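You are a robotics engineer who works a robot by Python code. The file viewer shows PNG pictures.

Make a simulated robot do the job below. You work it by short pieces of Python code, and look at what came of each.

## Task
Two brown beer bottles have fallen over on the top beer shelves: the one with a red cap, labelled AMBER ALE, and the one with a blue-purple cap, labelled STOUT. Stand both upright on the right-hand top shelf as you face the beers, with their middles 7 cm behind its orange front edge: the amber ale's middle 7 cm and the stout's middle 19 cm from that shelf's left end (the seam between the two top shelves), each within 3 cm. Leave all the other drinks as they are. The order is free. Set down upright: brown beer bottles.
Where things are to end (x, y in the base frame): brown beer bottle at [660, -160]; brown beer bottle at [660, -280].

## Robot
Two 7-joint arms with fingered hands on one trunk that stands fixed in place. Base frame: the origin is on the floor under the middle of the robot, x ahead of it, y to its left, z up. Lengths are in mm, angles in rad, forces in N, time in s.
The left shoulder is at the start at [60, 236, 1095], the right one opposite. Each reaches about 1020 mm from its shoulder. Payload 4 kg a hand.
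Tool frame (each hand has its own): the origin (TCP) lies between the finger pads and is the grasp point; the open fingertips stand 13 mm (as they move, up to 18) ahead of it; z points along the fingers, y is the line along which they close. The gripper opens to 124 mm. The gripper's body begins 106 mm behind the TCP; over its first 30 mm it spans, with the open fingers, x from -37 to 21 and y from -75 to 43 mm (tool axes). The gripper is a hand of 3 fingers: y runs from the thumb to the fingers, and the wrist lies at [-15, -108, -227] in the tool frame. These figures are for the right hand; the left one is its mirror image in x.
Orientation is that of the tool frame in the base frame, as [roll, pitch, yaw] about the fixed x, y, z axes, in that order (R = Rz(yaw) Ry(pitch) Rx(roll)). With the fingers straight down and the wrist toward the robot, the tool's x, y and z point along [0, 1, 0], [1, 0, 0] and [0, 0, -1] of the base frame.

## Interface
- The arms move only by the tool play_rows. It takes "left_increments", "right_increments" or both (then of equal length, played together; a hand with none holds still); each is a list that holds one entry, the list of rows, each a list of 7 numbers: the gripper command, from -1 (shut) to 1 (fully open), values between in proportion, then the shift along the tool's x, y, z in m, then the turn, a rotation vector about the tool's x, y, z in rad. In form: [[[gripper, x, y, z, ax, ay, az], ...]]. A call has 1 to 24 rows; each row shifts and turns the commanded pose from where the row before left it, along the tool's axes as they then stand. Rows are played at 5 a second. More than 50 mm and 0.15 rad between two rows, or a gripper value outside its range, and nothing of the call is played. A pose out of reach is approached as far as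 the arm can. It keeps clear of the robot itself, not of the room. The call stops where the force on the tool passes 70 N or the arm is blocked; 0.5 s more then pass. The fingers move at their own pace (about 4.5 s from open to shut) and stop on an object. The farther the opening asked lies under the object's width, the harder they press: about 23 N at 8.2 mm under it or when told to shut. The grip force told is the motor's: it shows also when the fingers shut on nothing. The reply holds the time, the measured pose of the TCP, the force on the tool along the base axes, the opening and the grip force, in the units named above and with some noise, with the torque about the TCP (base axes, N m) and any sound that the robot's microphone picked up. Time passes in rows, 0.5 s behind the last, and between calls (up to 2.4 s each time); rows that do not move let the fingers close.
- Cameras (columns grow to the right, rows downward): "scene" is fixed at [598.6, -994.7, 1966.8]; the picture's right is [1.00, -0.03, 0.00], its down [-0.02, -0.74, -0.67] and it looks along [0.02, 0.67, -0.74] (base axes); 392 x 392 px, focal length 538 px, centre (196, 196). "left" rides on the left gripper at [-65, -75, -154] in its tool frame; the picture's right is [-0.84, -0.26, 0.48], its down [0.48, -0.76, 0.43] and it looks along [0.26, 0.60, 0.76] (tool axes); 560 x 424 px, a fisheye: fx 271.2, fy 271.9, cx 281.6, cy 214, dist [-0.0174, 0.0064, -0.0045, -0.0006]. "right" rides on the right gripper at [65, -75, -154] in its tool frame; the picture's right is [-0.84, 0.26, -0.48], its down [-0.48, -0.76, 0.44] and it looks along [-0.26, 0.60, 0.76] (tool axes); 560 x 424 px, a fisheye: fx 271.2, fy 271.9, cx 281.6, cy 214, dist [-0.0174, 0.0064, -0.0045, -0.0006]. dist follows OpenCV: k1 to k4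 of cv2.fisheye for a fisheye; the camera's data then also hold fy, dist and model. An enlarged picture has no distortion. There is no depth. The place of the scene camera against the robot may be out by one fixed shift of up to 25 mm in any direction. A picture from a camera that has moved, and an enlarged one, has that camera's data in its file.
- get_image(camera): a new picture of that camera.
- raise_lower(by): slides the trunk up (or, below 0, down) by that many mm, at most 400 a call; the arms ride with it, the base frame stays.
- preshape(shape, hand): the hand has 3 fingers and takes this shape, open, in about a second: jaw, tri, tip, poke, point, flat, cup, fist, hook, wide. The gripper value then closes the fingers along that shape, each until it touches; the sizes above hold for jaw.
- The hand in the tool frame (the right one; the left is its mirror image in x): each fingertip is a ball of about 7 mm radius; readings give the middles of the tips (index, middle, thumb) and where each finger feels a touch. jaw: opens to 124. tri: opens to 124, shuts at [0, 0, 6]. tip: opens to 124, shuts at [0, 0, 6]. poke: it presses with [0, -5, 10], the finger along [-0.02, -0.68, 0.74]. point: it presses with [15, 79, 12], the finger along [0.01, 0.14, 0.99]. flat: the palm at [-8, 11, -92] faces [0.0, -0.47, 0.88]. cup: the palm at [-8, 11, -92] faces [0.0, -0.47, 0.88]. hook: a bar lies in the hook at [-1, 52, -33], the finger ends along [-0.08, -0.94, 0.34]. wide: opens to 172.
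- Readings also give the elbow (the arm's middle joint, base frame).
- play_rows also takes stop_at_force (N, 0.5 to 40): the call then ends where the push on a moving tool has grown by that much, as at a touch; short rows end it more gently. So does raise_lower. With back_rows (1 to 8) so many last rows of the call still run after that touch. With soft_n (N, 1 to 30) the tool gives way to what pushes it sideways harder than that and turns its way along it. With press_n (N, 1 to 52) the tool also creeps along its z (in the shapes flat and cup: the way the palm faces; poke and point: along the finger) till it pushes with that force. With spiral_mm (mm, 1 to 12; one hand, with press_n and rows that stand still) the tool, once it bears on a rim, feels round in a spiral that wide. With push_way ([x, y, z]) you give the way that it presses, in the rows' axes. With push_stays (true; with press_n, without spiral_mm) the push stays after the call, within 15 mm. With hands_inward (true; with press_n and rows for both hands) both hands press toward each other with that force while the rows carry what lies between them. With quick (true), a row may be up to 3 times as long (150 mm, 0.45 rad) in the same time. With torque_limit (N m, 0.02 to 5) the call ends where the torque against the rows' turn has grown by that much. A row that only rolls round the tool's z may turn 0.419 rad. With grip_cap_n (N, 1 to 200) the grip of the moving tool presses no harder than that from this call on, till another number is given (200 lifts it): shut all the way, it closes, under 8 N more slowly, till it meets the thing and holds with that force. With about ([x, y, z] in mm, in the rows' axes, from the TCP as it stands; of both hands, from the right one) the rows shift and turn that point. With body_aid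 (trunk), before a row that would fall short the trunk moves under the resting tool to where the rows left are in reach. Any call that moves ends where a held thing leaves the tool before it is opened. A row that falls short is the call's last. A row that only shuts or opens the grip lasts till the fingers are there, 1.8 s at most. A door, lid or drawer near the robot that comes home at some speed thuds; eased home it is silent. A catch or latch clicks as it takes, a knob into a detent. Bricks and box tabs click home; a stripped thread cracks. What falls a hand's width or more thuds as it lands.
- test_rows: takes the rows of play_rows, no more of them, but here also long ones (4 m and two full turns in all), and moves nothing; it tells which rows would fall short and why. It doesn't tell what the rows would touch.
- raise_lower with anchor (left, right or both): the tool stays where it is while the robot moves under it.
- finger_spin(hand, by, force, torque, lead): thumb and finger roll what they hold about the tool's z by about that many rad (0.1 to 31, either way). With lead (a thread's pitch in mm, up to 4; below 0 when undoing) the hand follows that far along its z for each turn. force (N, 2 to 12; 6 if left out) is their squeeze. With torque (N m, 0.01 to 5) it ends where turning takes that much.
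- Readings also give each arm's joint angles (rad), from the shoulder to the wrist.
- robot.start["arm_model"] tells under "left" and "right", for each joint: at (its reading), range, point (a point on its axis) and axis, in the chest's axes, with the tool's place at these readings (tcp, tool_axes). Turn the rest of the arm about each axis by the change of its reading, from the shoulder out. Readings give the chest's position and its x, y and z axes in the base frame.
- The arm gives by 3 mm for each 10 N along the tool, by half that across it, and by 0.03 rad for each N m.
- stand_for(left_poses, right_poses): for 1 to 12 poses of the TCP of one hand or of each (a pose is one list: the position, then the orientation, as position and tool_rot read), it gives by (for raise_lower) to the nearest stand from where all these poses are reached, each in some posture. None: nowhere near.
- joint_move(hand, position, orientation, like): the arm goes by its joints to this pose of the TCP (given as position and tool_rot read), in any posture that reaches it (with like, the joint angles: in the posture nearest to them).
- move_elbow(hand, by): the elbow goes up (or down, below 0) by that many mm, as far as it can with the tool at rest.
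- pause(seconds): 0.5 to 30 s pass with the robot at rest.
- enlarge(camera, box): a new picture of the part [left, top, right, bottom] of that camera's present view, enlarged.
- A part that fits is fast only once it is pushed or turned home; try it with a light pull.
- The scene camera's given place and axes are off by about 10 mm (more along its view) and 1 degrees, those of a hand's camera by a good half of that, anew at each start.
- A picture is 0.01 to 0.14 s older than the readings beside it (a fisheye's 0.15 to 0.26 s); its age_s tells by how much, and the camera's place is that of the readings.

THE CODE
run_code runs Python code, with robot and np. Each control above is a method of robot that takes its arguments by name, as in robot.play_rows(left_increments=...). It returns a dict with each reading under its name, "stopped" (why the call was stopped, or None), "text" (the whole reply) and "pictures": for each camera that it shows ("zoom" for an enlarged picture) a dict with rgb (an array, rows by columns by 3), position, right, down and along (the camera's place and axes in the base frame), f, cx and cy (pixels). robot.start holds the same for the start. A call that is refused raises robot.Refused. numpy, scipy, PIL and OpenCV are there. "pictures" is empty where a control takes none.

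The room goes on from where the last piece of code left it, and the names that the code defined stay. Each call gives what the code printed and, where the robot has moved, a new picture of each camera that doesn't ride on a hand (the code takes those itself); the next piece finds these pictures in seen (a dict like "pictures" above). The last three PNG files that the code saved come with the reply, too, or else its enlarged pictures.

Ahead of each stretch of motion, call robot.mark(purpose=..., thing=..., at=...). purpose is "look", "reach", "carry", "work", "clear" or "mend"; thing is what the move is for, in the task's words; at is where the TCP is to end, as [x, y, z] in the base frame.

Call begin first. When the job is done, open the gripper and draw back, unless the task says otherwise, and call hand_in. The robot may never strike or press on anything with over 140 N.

Request:
begin()

```text
The code runs in /workdir/runs/start0.
clock: 0.0
left_position: [580.1, 124.7, 1239.0]
left_tool_rot: [-3.141, 0.001, 1.571]
left_contact_force: [0.1, -0.1, 0.1]
left_moment: [0.01, -0.01, 0.02]
left_finger_gap: 123.4
left_gripper_force: 0.0
left_shape: jaw
left_fingertips: [[-8.2, 69.4, 4.9], [8.6, 69.2, 4.5], [0.2, -69.0, 1.6]]
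left_joint angles: [-0.469, 0.15, 0.016, 1.723, -0.723, 0.916, 0.716]
left_elbow: [145.8, 325.8, 1474.2]
right_position: [463.4, -377.9, 1187.8]
right_tool_rot: [-3.14, 0.0, 1.57]
right_contact_force: [-0.5, 0.2, -0.2]
right_moment: [0.0, 0.01, -0.05]
right_finger_gap: 123.4
right_gripper_force: 0.1
right_shape: jaw
right_fingertips: [[8.1, 68.9, 4.0], [-9.1, 69.3, 5.3], [-0.3, -68.9, 2.4]]
right_joint angles: [0.396, -0.297, 0.208, 2.066, -0.171, 0.668, -0.197]
right_elbow: [-11.1, -335.0, 1473.0]
trunk travel left (down, up): [-458.0, 132.0]
chest position: [1.6, -0.6, 1095.1]
chest axes: [[1.0, -0.0002, -0.001], [0.0002, 1.0, 0.0003], [0.001, -0.0003, 1.0]]
at 0 s; pictures: scene
```

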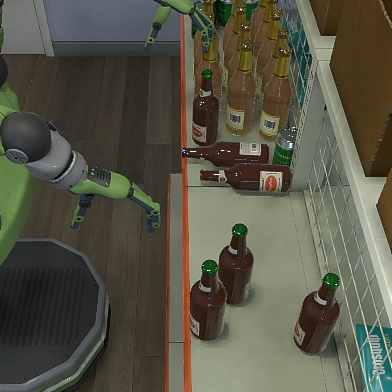

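```python
from PIL import Image
import json
print({k:v for k,v in robot.start.items() if k not in('pictures','text')})
p=robot.start['pictures']['scene']
print({k:v for k,v in p.items() if k!='rgb'})
def sv(p,name,s=1):
    im=Image.fromarray(np.asarray(p['rgb']).astype(np.uint8))
    if s!=1: im=im.resize((int(im.width*s),int(im.height*s)),Image.LANCZOS)
    im.save(name)
sv(p,'s0.png',2.5)
L0=robot.get_image(camera='left')['pictures']['left']; sv(L0,'l0.png',2)
R0=robot.get_image(camera='right')['pictures']['right']; sv(R0,'r0.png',2)
print({k:v for k,v in L0.items() if k!='rgb'})
print({k:v for k,v in R0.items() if k!='rgb'})
```

```text
{'stopped': None, 'clock': 0.0, 'left_position': [580.1, 124.7, 1239.0], 'left_tool_rot': [-3.141, 0.001, 1.571], 'left_contact_force': [0.1, -0.1, 0.1], 'left_moment': [0.01, -0.01, 0.02], 'left_finger_gap': 123.4, 'left_gripper_force': 0.0, 'left_shape': 'jaw', 'left_fingertips': [[-8.2, 69.4, 4.9], [8.6, 69.2, 4.5], [0.2, -69.0, 1.6]], 'left_joint angles': [-0.469, 0.15, 0.016, 1.723, -0.723, 0.916, 0.716], 'left_elbow': [145.8, 325.8, 1474.2], 'right_position': [463.4, -377.9, 1187.8], 'right_tool_rot': [-3.14, 0.0, 1.57], 'right_contact_force': [-0.5, 0.2, -0.2], 'right_moment': [0.0, 0.01, -0.05], 'right_finger_gap': 123.4, 'right_gripper_force': 0.1, 'right_shape': 'jaw', 'right_fingertips': [[8.1, 68.9, 4.0], [-9.1, 69.3, 5.3], [-0.3, -68.9, 2.4]], 'right_joint angles': [0.396, -0.297, 0.208, 2.066, -0.171, 0.668, -0.197], 'right_elbow': [-11.1, -335.0, 1473.0], 'trunk travel left (down, up)': [-458.0, 132.0], 'chest position': [1.6, -0.6, 1095.1], 'chest axes': [[1.0, -0.0002, -0.001], [0.0002, 1.0, 0.0003], [0.001, -0.0003, 1.0]], 'arm_model': {'left': {'at': [-0.46897, 0.14957, 0.01553, 1.72247, -0.72222, 0.91595, 0.71471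], 'range': [[-2.25147, 2.25147], [-1.46608, 2.05949], [-2.56563, 2.56563], [0.03491, 2.56563], [-2.86234, 2.86234], [-2.00713, 2.00713], [-3.00197, 3.00197]], 'point': [[59.0, 176.9, -161.4], [58.9, 236.0, 0.3], [74.6, 268.9, 113.8], [145.7, 326.8, 379.5], [256.4, 272.8, 401.8], [469.8, 141.4, 370.2], [512.0, 141.4, 314.3]], 'axis': [[-0.001, 0.3432, 0.9393], [0.4523, 0.8378, -0.3057], [-0.1319, -0.2762, -0.952], [0.466, 0.8304, -0.3054], [-0.845, 0.5201, 0.1249], [0.5232, 0.7553, 0.3948], [-0.6026, 0.0003, 0.798]], 'slides': [False, False, False, False, False, False, False], 'tcp': [577.6, 126.3, 143.6], 'tool_axes': [[0.0002, 1.0, -0.0003], [1.0, -0.0002, 0.001], [0.001, -0.0003, -1.0]]}, 'right': {'at': [0.39584, -0.29653, 0.20735, 2.06682, -0.17087, 0.66864, -0.1974], 'range': [[-2.25147, 2.25147], [-1.46608, 2.05949], [-2.56563, 2.56563], [0.03491, 2.56563], [-2.86234, 2.86234], [-2.00713, 2.00713], [-3.00197, 3.00197]], 'point': [[59.0, -176.3, -161.2], [58.9, -235.2, 0.4], [26.6, -261.7, 112.2], [-11.7, -333.5, 381.2], [110.4, -360.5, 386.5], [352.4, -391.3, 320.8], [394.5, -391.3, 264.9]], 'axis': [[0.001, 0.3426, -0.9395], [0.3852, 0.8669, 0.3165], [-0.2706, -0.2218, 0.9368], [0.1954, 0.9402, 0.279], [0.9578, -0.1218, -0.2602], [0.1567, 0.9806, 0.1177], [0.6023, -0.0004, -0.7983]], 'slides': [False, False, False, False, False, False, False], 'tcp': [460.1, -376.3, 94.1], 'tool_axes': [[0.0001, 1.0, -0.0005], [1.0, -0.0001, 0.0006], [0.0006, -0.0005, -1.0]]}}}
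{'position': array([ 598.6, -994.7, 1966.8]), 'right': array([ 0.9997, -0.0258,  0.    ]), 'down': array([-0.0192, -0.7442, -0.6676]), 'along': array([ 0.0172,  0.6674, -0.7445]), 'f': 538.5, 'cx': 196.0, 'cy': 196.0, 'age_s': 0.08}
{'position': array([ 505.5,   60. , 1390.9]), 'right': array([-0.2588, -0.8374, -0.4815]), 'down': array([-0.7602,  0.4841, -0.4332]), 'along': array([ 0.5959,  0.254 , -0.7619]), 'f': 271.2, 'cx': 281.6, 'cy': 214.0, 'fy': 271.9, 'dist': array([-0.0174,  0.0064, -0.0045, -0.0006]), 'model': 'fisheye', 'age_s': 0.235}
{'position': array([ 386. , -312.3, 1341.1]), 'right': array([ 0.257 , -0.8378,  0.4817]), 'down': array([-0.7614, -0.4825, -0.433 ]), 'along': array([ 0.5951, -0.2556, -0.7619]), 'f': 271.2, 'cx': 281.6, 'cy': 214.0, 'fy': 271.9, 'dist': array([-0.0174,  0.0064, -0.0045, -0.0006]), 'model': 'fisheye', 'age_s': 0.157}
at 0 s; pictures: s0.png, l0.png, r0.png
```

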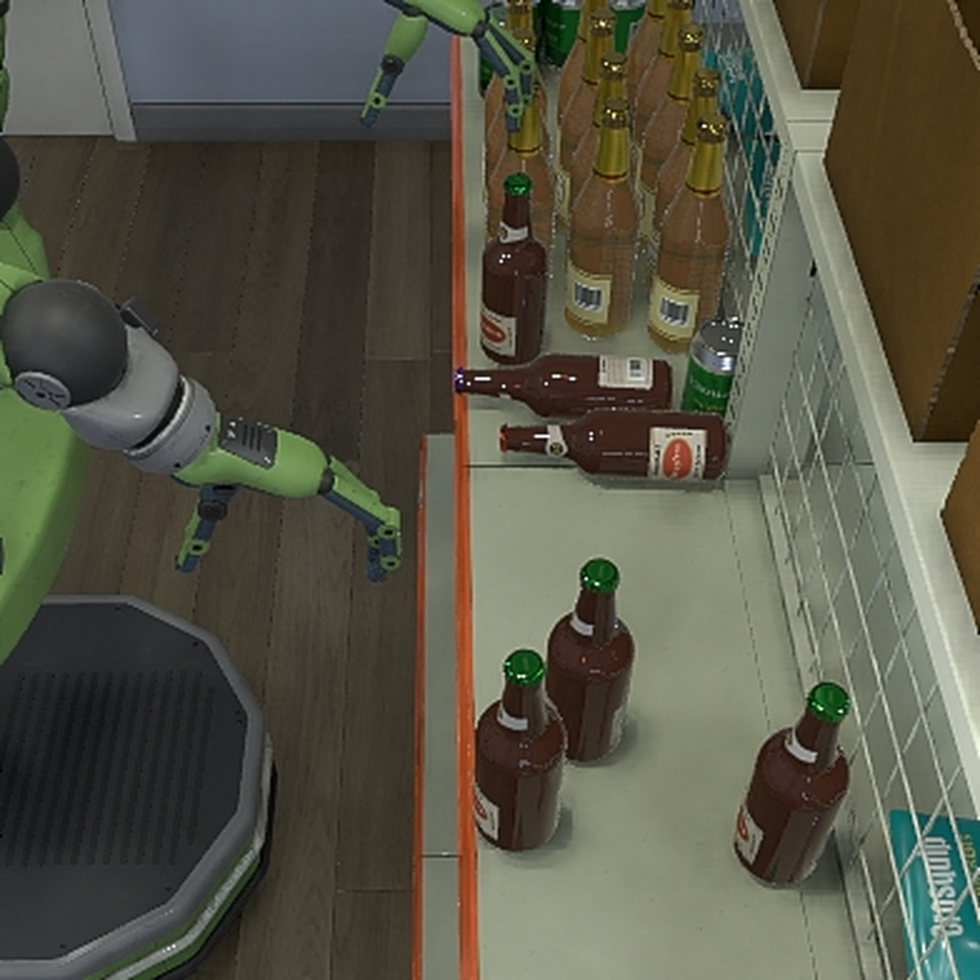

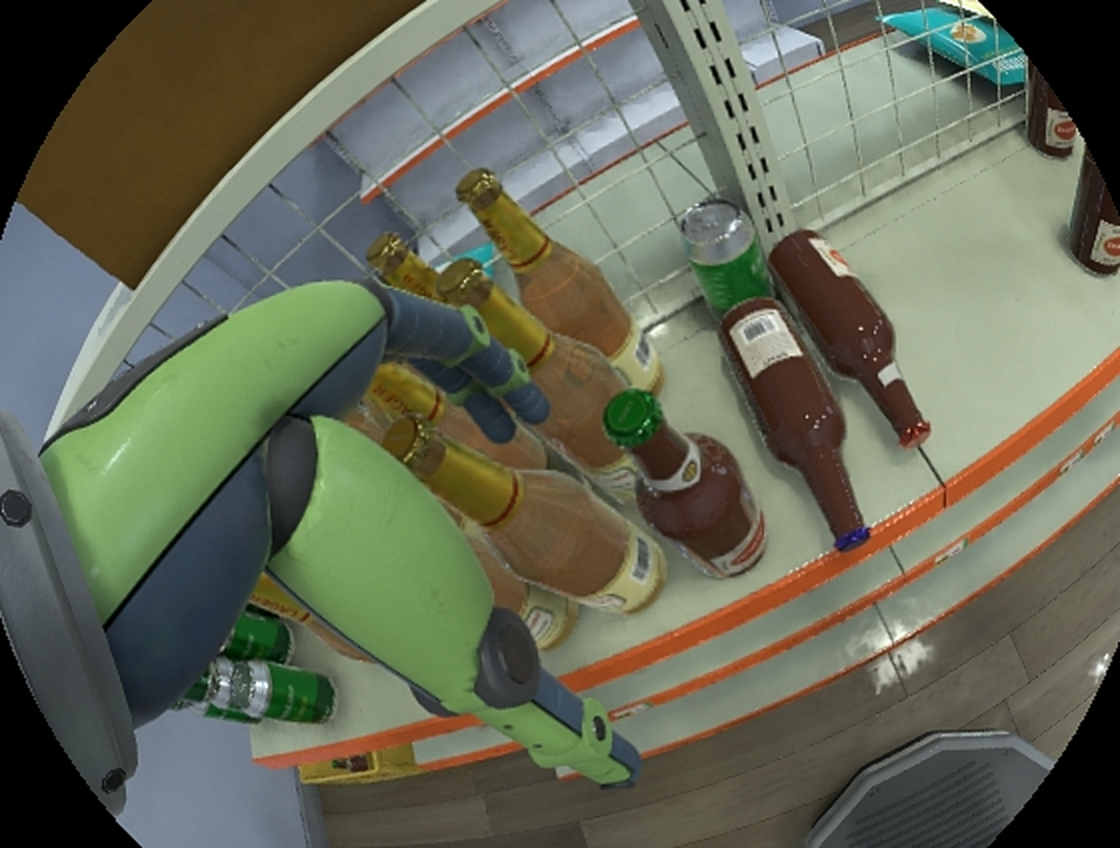

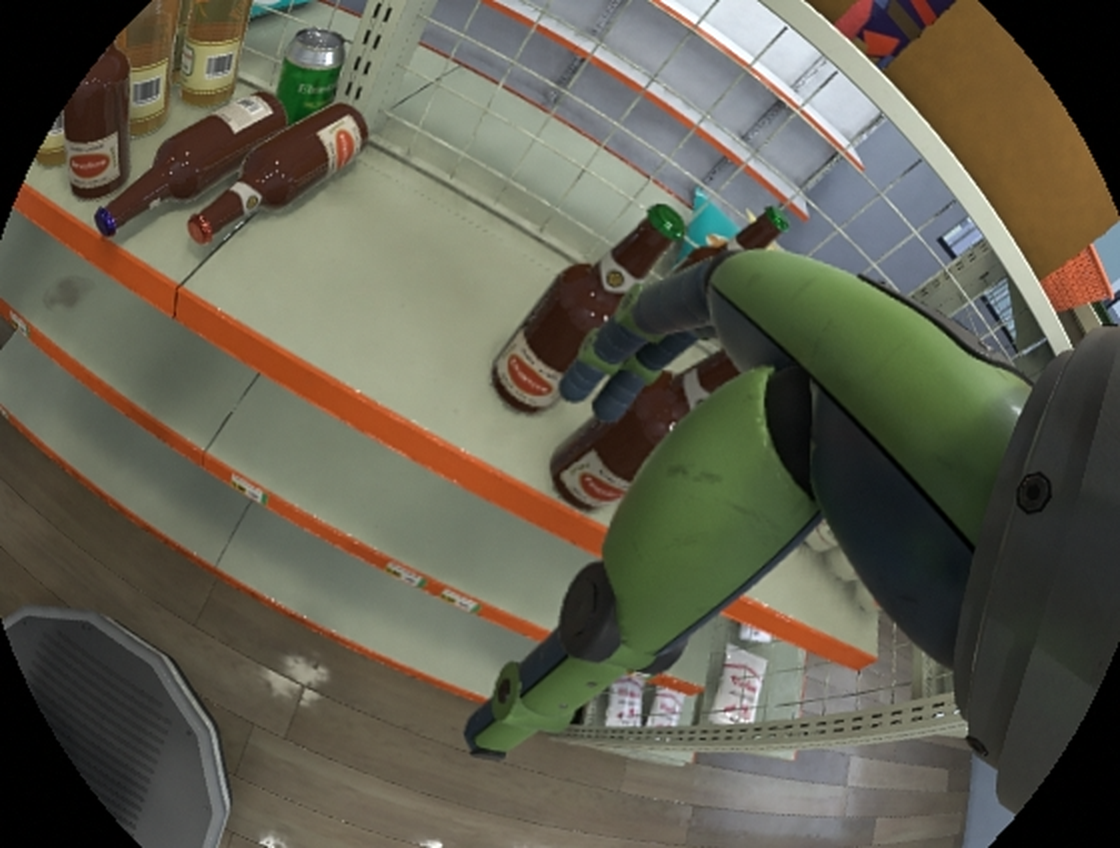

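```python
S0=robot.start['pictures']['scene']
def enl(cam,box,name):
    r=robot.enlarge(camera=cam,box=box)
    p=r['pictures']['zoom']; sv(p,name,900/max(p['rgb'].shape[:2]))
    print(p['rgb'].shape,{k:v for k,v in p.items() if k!='rgb'})
    return p
ZS=enl('scene',[170,90,320,240],'zs.png')
ZL=enl('left',[310,80,510,280],'zl.png')
ZR=enl('right',[20,0,200,180],'zr.png')
```

```text
(392, 392, 3) {'position': array([ 598.6, -994.7, 1966.8]), 'right': array([ 0.9997, -0.0258,  0.    ]), 'down': array([-0.0192, -0.7442, -0.6676]), 'along': array([ 0.0172,  0.6674, -0.7445]), 'f': 1407.3, 'cx': 67.9, 'cy': 277.0, 'age_s': 0.08}
(560, 560, 3) {'position': array([ 505.5,   60. , 1390.9]), 'right': array([-0.2588, -0.8374, -0.4815]), 'down': array([-0.7602,  0.4841, -0.4332]), 'along': array([ 0.5959,  0.254 , -0.7619]), 'f': 461.4, 'cx': -49.0, 'cy': 379.5, 'age_s': 0.235}
(560, 560, 3) {'position': array([ 386. , -312.3, 1341.1]), 'right': array([ 0.257 , -0.8378,  0.4817]), 'down': array([-0.7614, -0.4825, -0.433 ]), 'along': array([ 0.5951, -0.2556, -0.7619]), 'f': 278.0, 'cx': 596.0, 'cy': 596.0, 'age_s': 0.157}
at 0 s; pictures: zs.png, zl.png, zr.png
```

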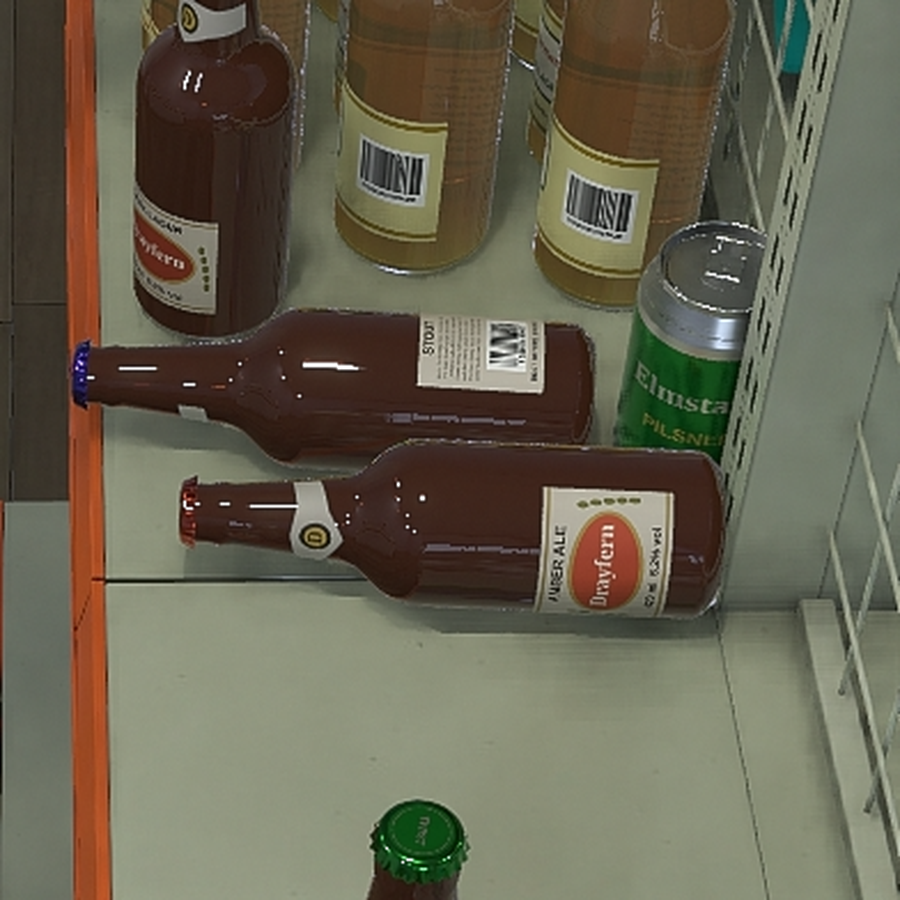

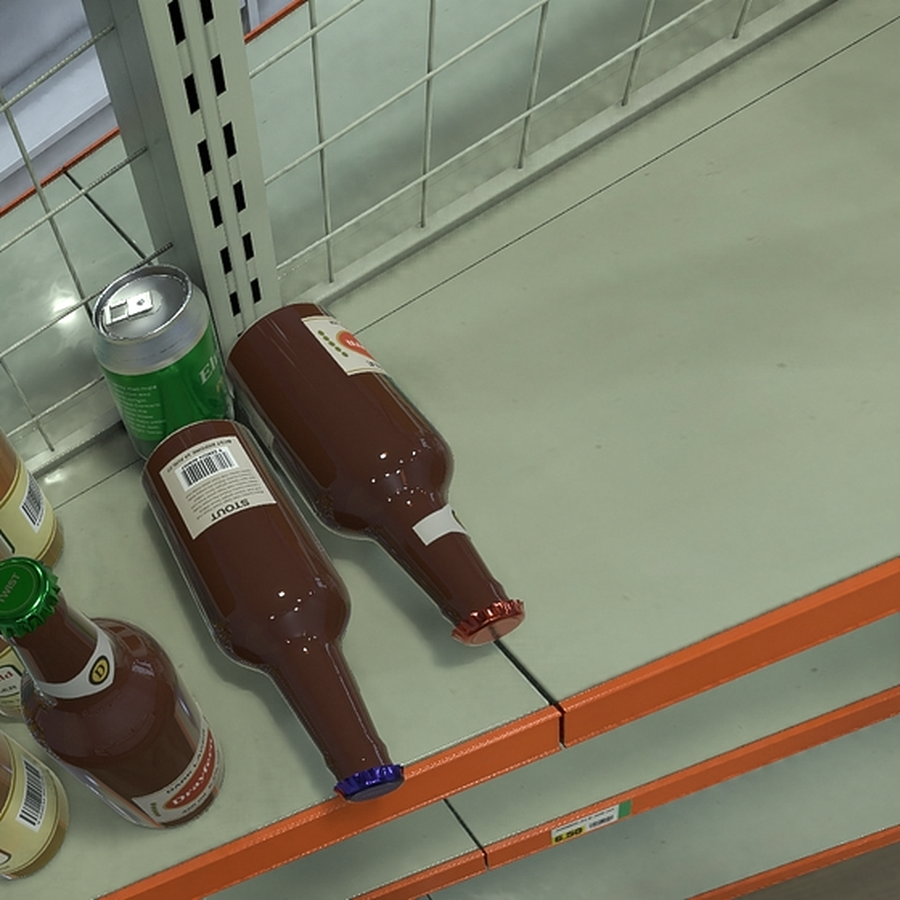

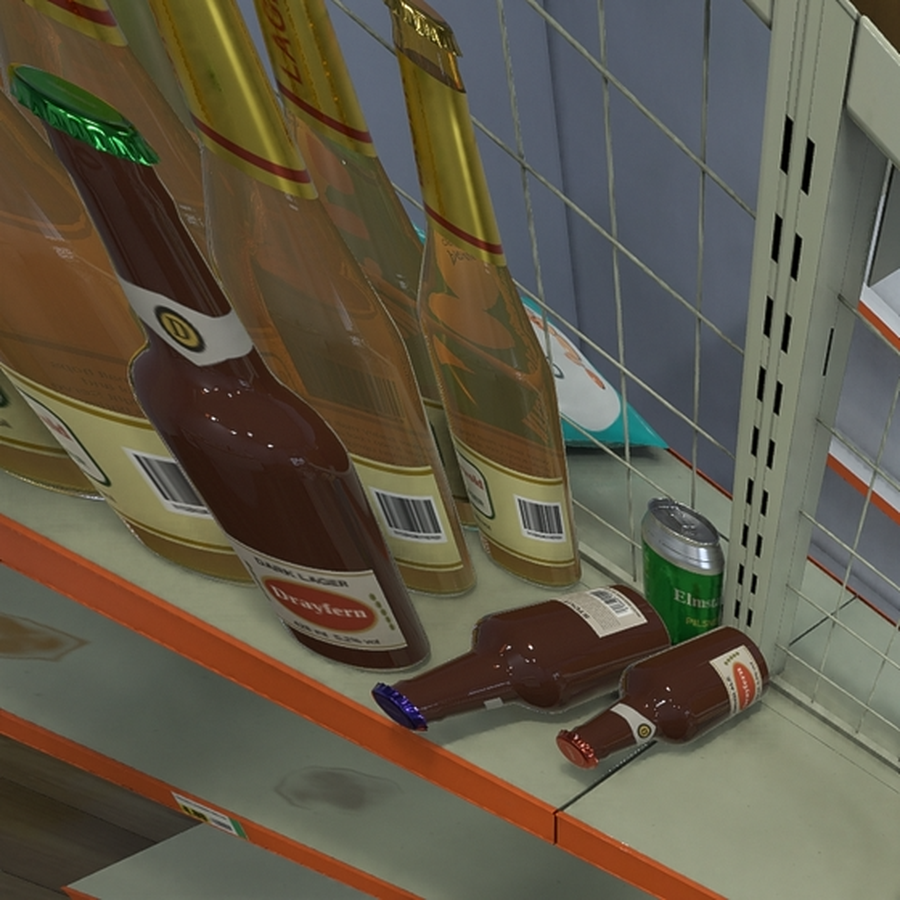

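```python
import cv2
from scipy.spatial.transform import Rotation as Rot
from scipy.optimize import least_squares
np.set_printoptions(precision=3,suppress=True,linewidth=160)
def ray(p,uv,s=1):
    u,v=uv[0]/s,uv[1]/s
    if p.get('model')=='fisheye':
        K=np.array([[p['f'],0,p['cx']],[0,p['fy'],p['cy']],[0,0,1]])
        xd=(u-p['cx'])/p['f']; yd=(v-p['cy'])/p['fy']
        td=np.hypot(xd,yd); th=td
        k=p['dist']
        for _ in range(20):
            th=td/(1+k[0]*th**2+k[1]*th**4+k[2]*th**6+k[3]*th**8)
        d=np.array([np.sin(th)*xd/td,np.sin(th)*yd/td,np.cos(th)])
    else:
        d=np.array([(u-p['cx'])/p['f'],(v-p['cy'])/p['f'],1])
    w=d[0]*np.array(p['right'])+d[1]*np.array(p['down'])+d[2]*np.array(p['along'])
    return np.array(p['position'],float),w/np.linalg.norm(w)
def proj(p,X,s=1):
    X=np.atleast_2d(X)-np.array(p['position'])
    x=X@np.array(p['right']);y=X@np.array(p['down']);z=X@np.array(p['along'])
    if p.get('model')=='fisheye':
        r=np.hypot(x,y);th=np.arctan2(r,z);k=p['dist']
        td=th*(1+k[0]*th**2+k[1]*th**4+k[2]*th**6+k[3]*th**8)
        return np.c_[p['cx']+p['f']*td*x/r,p['cy']+p['fy']*td*y/r]*s
    return np.c_[p['cx']+p['f']*x/z,p['cy']+p['f']*y/z]*s
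def tri(rays):
    A=np.zeros((3,3));b=np.zeros(3)
    for o,d in rays:
        M=np.eye(3)-np.outer(d,d);A+=M;b+=M@o
    X=np.linalg.solve(A,b)
    return X,np.array([np.linalg.norm(np.cross(X-o,d)) for o,d in rays])
def onz(r,z):
    o,d=r;return o+d*(z-o[2])/d[2]
ss=900/392; sh=900/560
F={'seamtop':[(92,579),(561,712),(555,812)],'seambot':[(75,628),(563,746),(555,842)],
'red':[(184,513),(491,629),(574,751)],'blue':[(76,374),(371,789),(397,708)],
'can':[(718,267),(143,302),(683,522)]}
for k,(a,b,c) in F.items():
    rs=[ray(ZS,a,ss),ray(ZL,b,sh),ray(ZR,c,sh)]
    print(k,tri(rs),tri(rs[1:]))
print('greencap left',tri([ray(S0,(517,183),2.5),ray(L0,(632,415),2),ray(ZR,(80,100),sh)]))
print('g1',tri([ray(S0,(599,572),2.5),ray(R0,(666,220),2)]))
print('g3',tri([ray(S0,(829,700),2.5),ray(R0,(778,217),2)]))
```

```text
seamtop (array([597.025, -77.786, 974.58 ]), array([4.14 , 2.683, 5.928])) (array([599.951, -78.866, 967.171]), array([2.781, 2.781]))
seambot (array([589.283, -77.956, 944.765]), array([3.882, 2.72 , 5.788])) (array([592.012, -78.91 , 937.2  ]), array([2.84, 2.84]))
red (array([ 635.012,  -69.637, 1004.949]), array([3.864, 2.832, 5.511])) (array([637.869, -70.708, 998.687]), array([2.887, 2.887]))
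blue (array([ 592.092,   12.48 , 1006.228]), array([4.66 , 2.657, 6.523])) (array([595.035,  12.446, 998.921]), array([3.271, 3.271]))
can (array([ 850.569,  -21.622, 1092.258]), array([3.787, 1.279, 3.291])) (array([ 853.578,  -22.459, 1088.577]), array([0.492, 0.492]))
greencap left (array([ 653.136,   93.791, 1190.334]), array([4.801, 3.457, 4.525]))
g1 (array([ 693.18 , -382.935, 1187.535]), array([3.144, 3.144]))
g3 (array([ 842.643, -494.309, 1184.914]), array([1.51, 1.51]))
at 0 s; pictures: none, as the robot has not moved
```

```python
ZH=enl('scene',[0,90,180,270],'zh.png')
ZL2=enl('left',[345,100,455,210],'zl2.png')
ZS2=enl('scene',[170,200,362,392],'zs2.png')
```

```text
(392, 392, 3) {'position': array([ 598.6, -994.7, 1966.8]), 'right': array([ 1.   , -0.026,  0.   ]), 'down': array([-0.019, -0.744, -0.668]), 'along': array([ 0.017,  0.667, -0.745]), 'f': 1172.7, 'cx': 426.8, 'cy': 230.8, 'age_s': 0.08}
(560, 560, 3) {'position': array([ 505.5,   60. , 1390.9]), 'right': array([-0.259, -0.837, -0.481]), 'down': array([-0.76 ,  0.484, -0.433]), 'along': array([ 0.596,  0.254, -0.762]), 'f': 973.7, 'cx': -232.3, 'cy': 547.0, 'age_s': 0.235}
(392, 392, 3) {'position': array([ 598.6, -994.7, 1966.8]), 'right': array([ 1.   , -0.026,  0.   ]), 'down': array([-0.019, -0.744, -0.668]), 'along': array([ 0.017,  0.667, -0.745]), 'f': 1099.4, 'cx': 53.1, 'cy': -8.2, 'age_s': 0.08}
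at 0 s; pictures: zh.png, zl2.png, zs2.png
```

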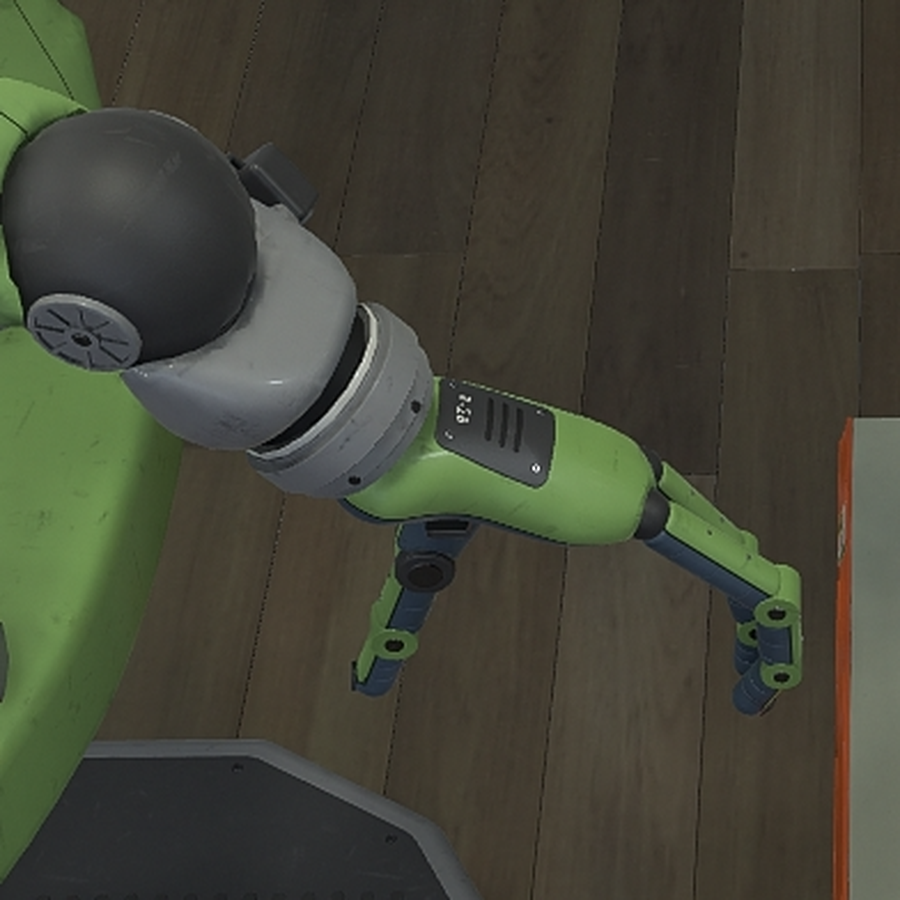

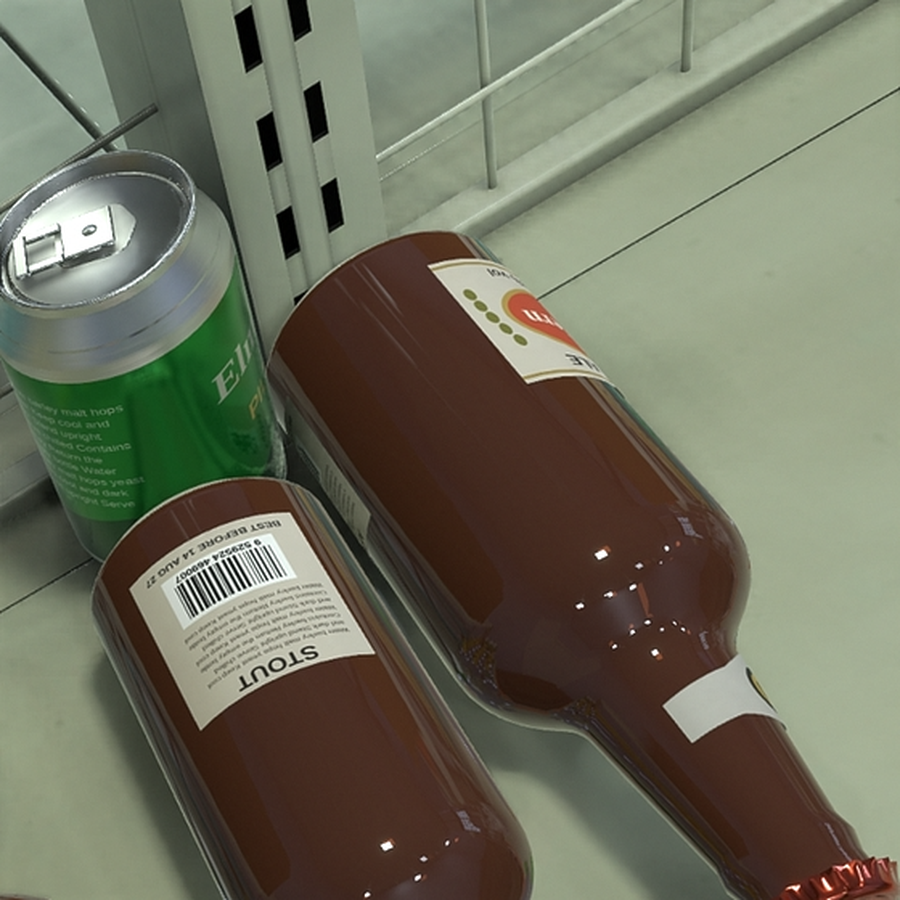

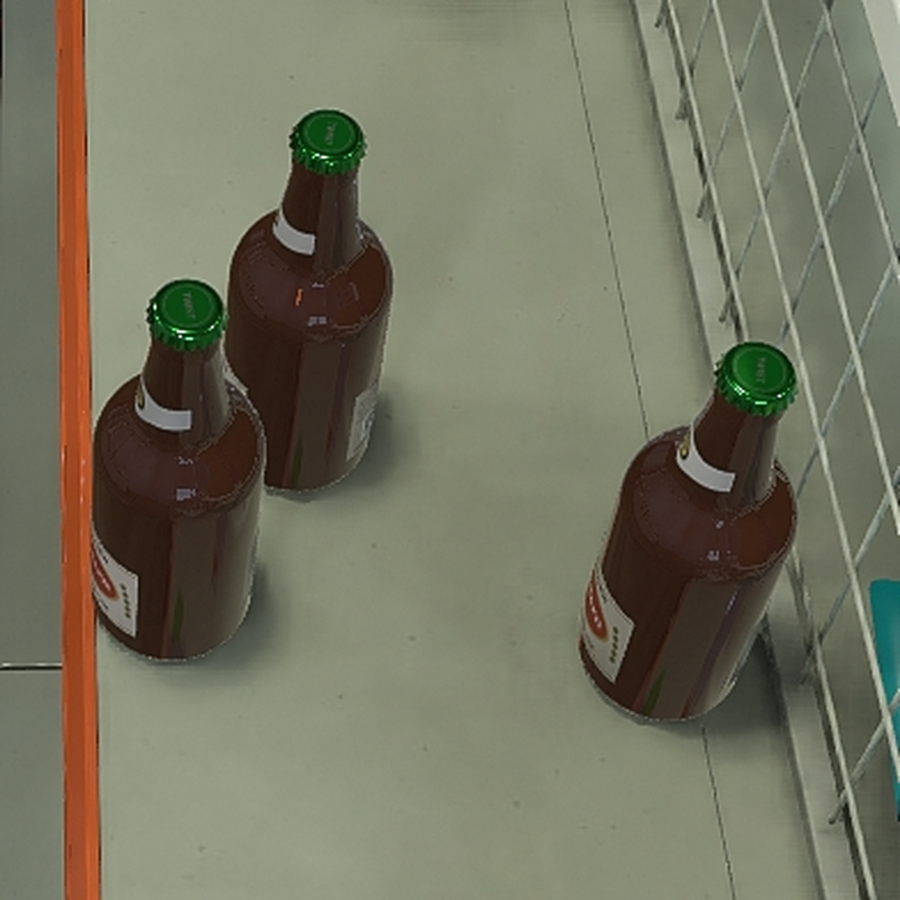

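```python
ZT1=enl('scene',[135,0,225,90],'zt1.png')
ZT2=enl('scene',[60,160,170,270],'zt2.png')
ZT3=enl('right',[230,80,410,260],'zt3.png')
```

```text
(392, 392, 3) {'position': array([ 598.6, -994.7, 1966.8]), 'right': array([ 1.   , -0.026,  0.   ]), 'down': array([-0.019, -0.744, -0.668]), 'along': array([ 0.017,  0.667, -0.745]), 'f': 2345.5, 'cx': 265.7, 'cy': 853.7, 'age_s': 0.08}
(392, 392, 3) {'position': array([ 598.6, -994.7, 1966.8]), 'right': array([ 1.   , -0.026,  0.   ]), 'down': array([-0.019, -0.744, -0.668]), 'along': array([ 0.017,  0.667, -0.745]), 'f': 1919.0, 'cx': 484.7, 'cy': 128.3, 'age_s': 0.08}
(560, 560, 3) {'position': array([ 386. , -312.3, 1341.1]), 'right': array([ 0.257, -0.838,  0.482]), 'down': array([-0.761, -0.482, -0.433]), 'along': array([ 0.595, -0.256, -0.762]), 'f': 716.4, 'cx': 151.3, 'cy': 425.6, 'age_s': 0.157}
at 0 s; pictures: zt1.png, zt2.png, zt3.png
```

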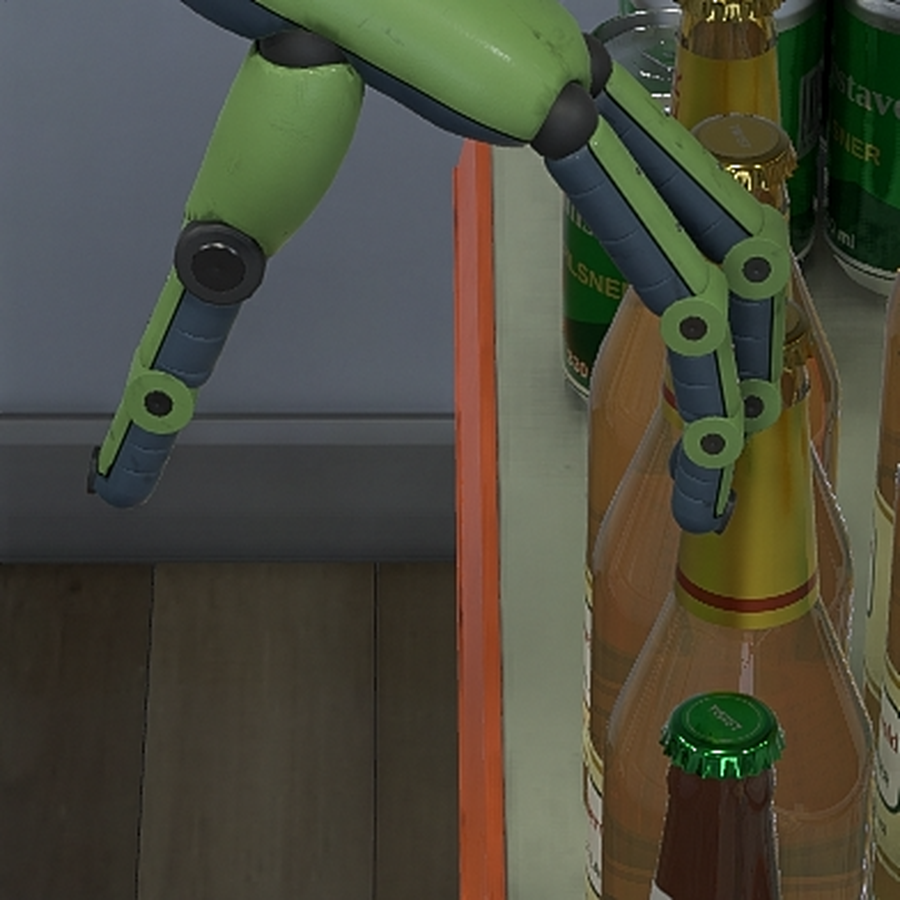

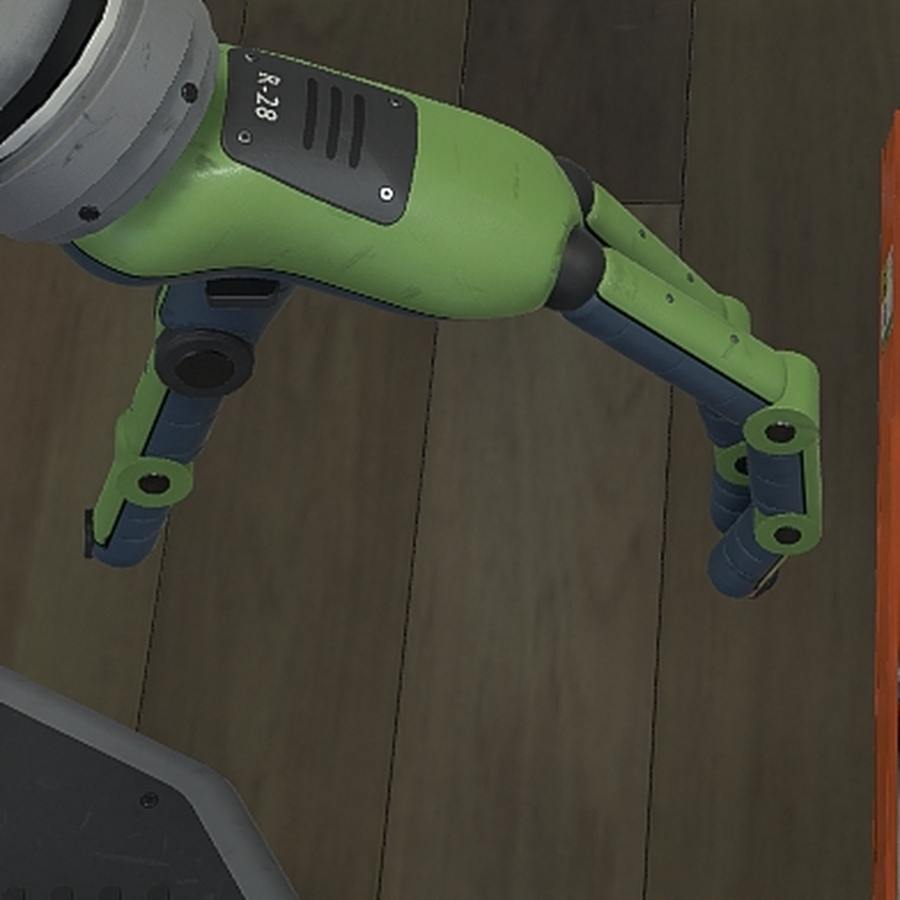

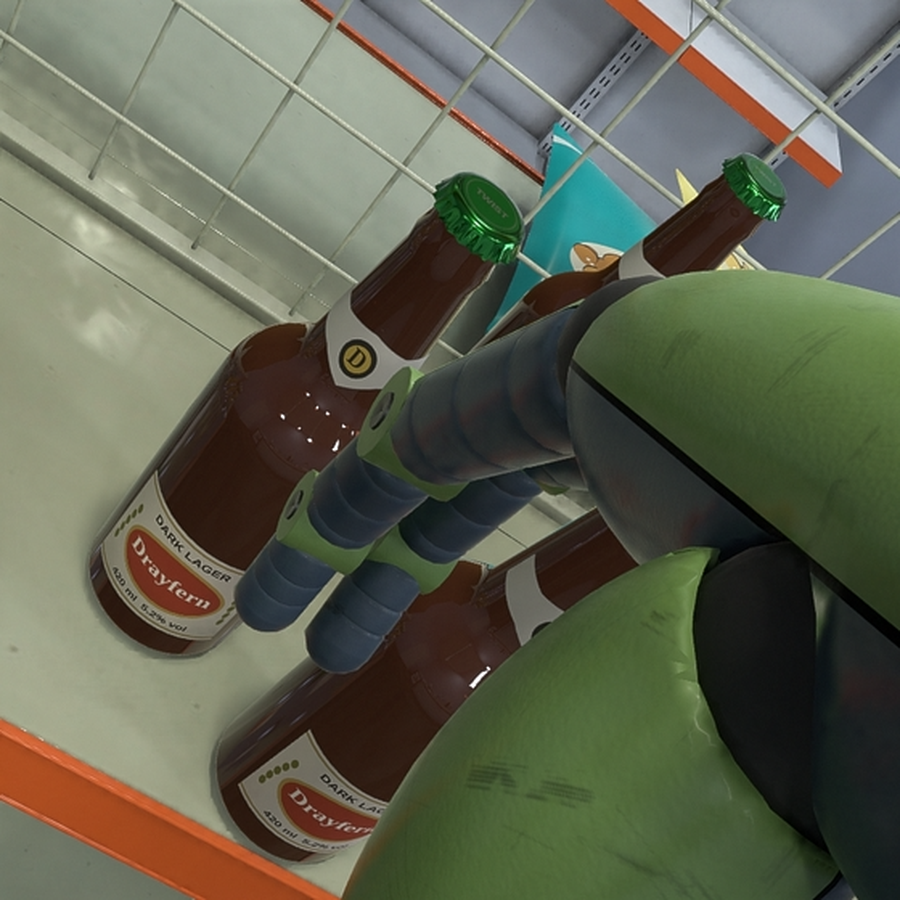

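```python
st=robot.start
def Rm(rpy): return Rot.from_euler('xyz',rpy).as_matrix()
def tips(st,h): return np.array(st[h+'_position'])+np.array(st[h+'_fingertips'])@Rm(st[h+'_tool_rot']).T
TL,TR=tips(st,'left'),tips(st,'right')
def corr(p,c):
    # c: shift (cam axes), rotvec (cam axes)
    A=np.c_[p['right'],p['down'],p['along']]
    q=dict(p); q['position']=np.array(p['position'])+A@c[:3]
    B=A@Rot.from_rotvec(c[3:]).as_matrix()
    q['right'],q['down'],q['along']=B.T
    return q
PIC={'S0':(S0,0,2.5),'ZS':(ZS,0,ss),'ZS2':(ZS2,0,ss),'ZT1':(ZT1,0,ss),'ZT2':(ZT2,0,ss),'ZH':(ZH,0,ss),'L0':(L0,1,2),'ZL':(ZL,1,sh),'ZL2':(ZL2,1,sh),'R0':(R0,2,2),'ZR':(ZR,2,sh),'ZT3':(ZT3,2,sh)}
known=[('ZT1',(124,481),TL[2]),('ZT1',(700,505),TL[0]),('ZT2',(122,538),TR[2]),('ZT2',(739,568),TR[1]),('ZT2',(739,503),TR[0]),
('ZT3',(268,598),TR[0]),('ZT3',(340,638),TR[1]),('R0',(484,730),TR[2]),('L0',(533,408),TL[0]),('L0',(499,427),TL[1]),('L0',(621,763),TL[2])]
pts={'seamtop':[('ZS',(105,580)),('ZL',(555,703)),('ZR',(560,808))],'seambot':[('ZS',(75,628)),('ZL',(563,746)),('ZR',(555,842))],
'red':[('ZS',(183,513)),('ZL',(491,629)),('ZR',(574,751))],'blue':[('ZS',(75,374)),('ZL',(371,789)),('ZR',(397,708))],
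'can':[('ZS',(718,267)),('ZL2',(85,230)),('ZR',(683,522))],
'g0':[('ZT1',(722,720)),('L0',(631,414)),('ZR',(76,98))],
'g1':[('ZS2',(329,134)),('ZT3',(487,207))],'g3':[('ZS2',(758,369)),('ZT3',(760,181))]}
front=[('ZS',(93,0)),('ZS',(105,580)),('ZS',(111,900)),('ZS2',(85,0)),('ZS2',(101,900)),('ZT1',(491,145)),('ZL',(105,900)),('ZL',(555,703)),('ZL',(900,557)),('ZR',(0,512)),('ZR',(560,808)),('ZR',(725,900)),('ZT3',(0,718)),('ZT3',(337,897))]
back=[('ZS',(718,620)),('ZS',(769,900)),('ZS2',(565,0)),('ZS2',(736,900)),('ZL',(358,332)),('ZL',(900,16)),('ZL2',(540,293)),('ZL2',(900,87)),('ZL2',(0,611)),('ZT3',(0,198)),('ZT3',(232,350))]
seam=[('ZS',(105,580)),('ZS',(360,582)),('ZL',(497,642)),('ZL',(555,703)),('ZR',(560,808)),('ZR',(655,745))]
def RY(n,uv,C):
    p,i,s=PIC[n]; return ray(corr(p,C[i]),uv,s)
def linedist(r,P,a):
    n=np.cross(r[1],a); return (r[0]-P)@n/np.linalg.norm(n)
names=list(pts)
def res(v):
    C=v[:18].reshape(3,6); xe,zs,xb,ys,dz=v[18:23]; P=v[23:].reshape(-1,3)
    r=[C[0,:3]/15,C[0,3:]/0.015,C[1,:3]/4,C[1,3:]/0.008,C[2,:3]/4,C[2,3:]/0.008,[dz/1.5]]
    for n,uv,X in known:
        o,d=RY(n,uv,C); r.append(np.cross(X-o,d)/1.5)
    for k,X in zip(names,P):
        for n,uv in pts[k]:
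            o,d=RY(n,uv,C); r.append(np.cross(X-o,d)/1.0)
    r.append([linedist(RY(n,uv,C),np.array([xe,0,zs+dz]),[0,1,0]) for n,uv in front])
    r.append([linedist(RY(n,uv,C),np.array([xb,0,zs]),[0,1,0]) for n,uv in back])
    r.append([linedist(RY(n,uv,C),np.array([0,ys,zs]),[1,0,0]) for n,uv in seam])
    r.append([(P[names.index('g1'),2]-P[names.index('g3'),2])])
    return np.concatenate(r)
C0=np.zeros((3,6))
v0=np.r_[C0.ravel(),595,970,850,-85,0,np.concatenate([tri([RY(n,uv,C0) for n,uv in pts[k]])[0] for k in names])]
sol=least_squares(res,v0,x_scale='jac'); C=sol.x[:18].reshape(3,6)
print(sol.cost,C,sol.x[18:23]); 
for k,X in zip(names,sol.x[23:].reshape(-1,3)): print(k,X)
print(np.round(sol.fun,1))
cov=np.linalg.inv(sol.jac.T@sol.jac);print(np.sqrt(np.diag(cov))[18:23])
```

```text
17.818029611879634 [[-9.316 12.746 -0.959  0.003  0.011 -0.011]
 [ 0.937 -4.523  1.217  0.005  0.007 -0.003]
 [ 5.056  2.795 -2.877  0.003 -0.001  0.001]] [605.574 970.864 859.11  -84.006  -0.585]
seamtop [605.634 -83.774 972.388]
seambot [593.046 -83.514 941.971]
red [ 638.384  -75.064 1003.306]
blue [ 595.08     7.502 1004.236]
can [ 854.108  -25.493 1093.187]
g0 [ 654.182   89.081 1192.308]
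g1 [ 697.01  -392.016 1188.794]
g3 [ 844.111 -501.992 1188.383]
[-0.6  0.8 -0.1  0.2  0.7 -0.7  0.2 -1.1  0.3  0.7  0.8 -0.4  1.3  0.7 -0.7  0.4 -0.1  0.1 -0.4 -0.7 -0.2 -0.2  0.5  0.   0.  -0.3  0.2  0.2  0.2  0.2  0.1
  0.5  0.2  0.2 -0.   0.6 -0.2 -0.2 -0.2 -0.1  0.8  0.1  0.   0.4  0.   0.4  0.4 -0.2  0.2 -0.9 -0.8 -0.4 -0.2 -0.1 -0.1 -0.   0.1 -0.1  0.2 -0.1  0.1  0.1
 -0.  -0.  -0.1 -0.1  0.  -0.1  0.2  0.1 -0.2  0.3  0.3  0.2 -0.1  0.1  0.1 -0.4 -0.2 -0.2  0.7  0.8  0.4 -0.4  0.1 -0.2 -0.4 -0.5 -0.6  0.3  0.2 -0.2 -1.2
  0.1 -0.   0.5  0.5  0.4 -0.5 -0.6 -0.3  0.9 -0.1  0.2 -0.1  0.1  0.2  0.1  0.1 -0.1 -0.3 -0.1 -0.1 -0.1 -0.1  0.2  0.4  0.1 -0.2  0.2  0.1  1.   0.3 -0.2
 -1.2  0.4 -0.4 -0.3  1.2 -1.8  0.3  0.5  0.8 -0.1 -0.3 -0.3 -0.4 -0.4  0.8 -0.3  0.  -0.2  0.4 -1.   0.6 -0.2  0.3 -1.2  1.5  0.4]
[1.214 1.983 2.054 1.389 1.142]
at 0 s; pictures: none, as the robot has not moved
```

```python
P3=dict(zip(names,sol.x[23:].reshape(-1,3))); ZSH=sol.x[19]
sil={'red':[('ZS',(430,439)),('ZS',(560,443)),('ZS',(680,450)),('ZS',(420,602)),('ZS',(540,610)),('ZS',(680,618)),('ZL2',(455,668)),('ZL2',(500,262)),('ZL2',(730,515)),('ZL',(320,515)),('ZR',(640,661)),('ZR',(715,628)),('ZR',(690,740)),('ZR',(760,700))],
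'blue':[('ZS',(310,309)),('ZS',(440,315)),('ZS',(570,323)),('ZS',(295,465)),('ZS',(350,468)),('ZL2',(97,635)),('ZL2',(222,890)),('ZL2',(315,500)),('ZL2',(510,825)),('ZR',(490,615)),('ZR',(610,585)),('ZR',(560,710)),('ZR',(615,690))]}
BT={}
for k in sil:
    def f(v):
        cap=v[:3];a=np.array([np.cos(v[3]),np.sin(v[3]),0])
        return np.r_[cap-P3[k],[abs(linedist(RY(n,uv,C),cap,a))-v[4] for n,uv in sil[k]]]
    s=least_squares(f,np.r_[P3[k],0,33]); print(k,s.x,np.round(s.fun,1)); BT[k]=s.x
def prof(L,r,hb,hs):  # height from base, radius
    return [(0,r-4),(5,r),(hb/2,r),(hb,r),((hb+hs)/2,r*0.8),(hs,17),(L-15,13),(L-6,15),(L,13.5)]
from PIL import ImageDraw
def rings(base,a,pr):
    u=np.cross(a,[0.1,0.9,0.3]);u/=np.linalg.norm(u);w=np.cross(a,u);t=np.linspace(0,2*np.pi,40)
    return [base+a*h+r*(np.outer(np.cos(t),u)+np.outer(np.sin(t),w)) for h,r in pr]
def overlay(p,s,curves,name):
    im=Image.fromarray(np.asarray(p['rgb']).astype(np.uint8)); im=im.resize((round(im.width*s),round(im.height*s)),Image.LANCZOS)
    d=ImageDraw.Draw(im)
    for c in curves: d.line([tuple(x) for x in proj(p,c,s)],fill=(0,255,255),width=1)
    im.save(name)
cur=[]
for k,L,hb,hs in(('red',218,128,152),('blue',222,128,152)):
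    v=BT[k];a=-np.array([np.cos(v[3]),np.sin(v[3]),0]);print(k,v[:3]-a*L);cur+=rings(v[:3]-a*L,a,prof(L,v[4],hb,hs))
for k,L,r in(('g0',221,31),('g1',218,34),('g3',218,34)):
    cur+=rings(np.r_[P3[k][:2],ZSH],np.array([0,0,1.]),prof(L,r,128,152))
for n in('ZS','ZL','ZS2'):
    p,i,s=PIC[n];overlay(corr(p,C[i]),s,cur,'o_'+n+'.png')
print('g2',onz(RY('ZS2',(187,306),C),1188.5))
print('gold1',onz(RY('ZS',(412,215),C),ZSH+4),'gold2',onz(RY('ZS',(612,250),C),ZSH+4))
print('goldcaps',tri([RY('S0',(711,124),C),RY('L0',(476,184),C)]),tri([RY('S0',(615,108),C),RY('L0',(458,278),C)]),tri([RY('S0',(522,90),C),RY('L0',(403,435),C)]))
```

```text
red [ 638.335  -75.676 1005.789   -0.08    33.835] [-0.  -0.6  2.5  0.   1.1  0.7 -0.7  0.1  0.4 -0.7  0.1  0.2 -1.7 -0.5  1.2 -0.9  0.8]
blue [ 595.087    7.575 1005.153   -0.105   33.704] [ 0.   0.1  0.9 -0.4  0.7  0.9 -0.2 -0.5 -0.  -0.8  0.9 -1.  -0.8  0.7 -0.4  1. ]
red [ 855.637  -93.117 1005.789]
blue [ 815.865  -15.693 1005.153]
g2 [ 638.079 -471.75  1188.5  ]
gold1 [751.871 144.593 974.864] gold2 [842.387 119.384 974.864]
goldcaps (array([ 838.27 ,  108.733, 1241.311]), array([0.891, 0.891])) (array([ 748.468,  133.784, 1243.259]), array([0.598, 0.598])) (array([ 662.179,  173.032, 1243.843]), array([4.142, 4.142]))
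at 0 s; pictures: o_ZS.png, o_ZL.png, o_ZS2.png
```

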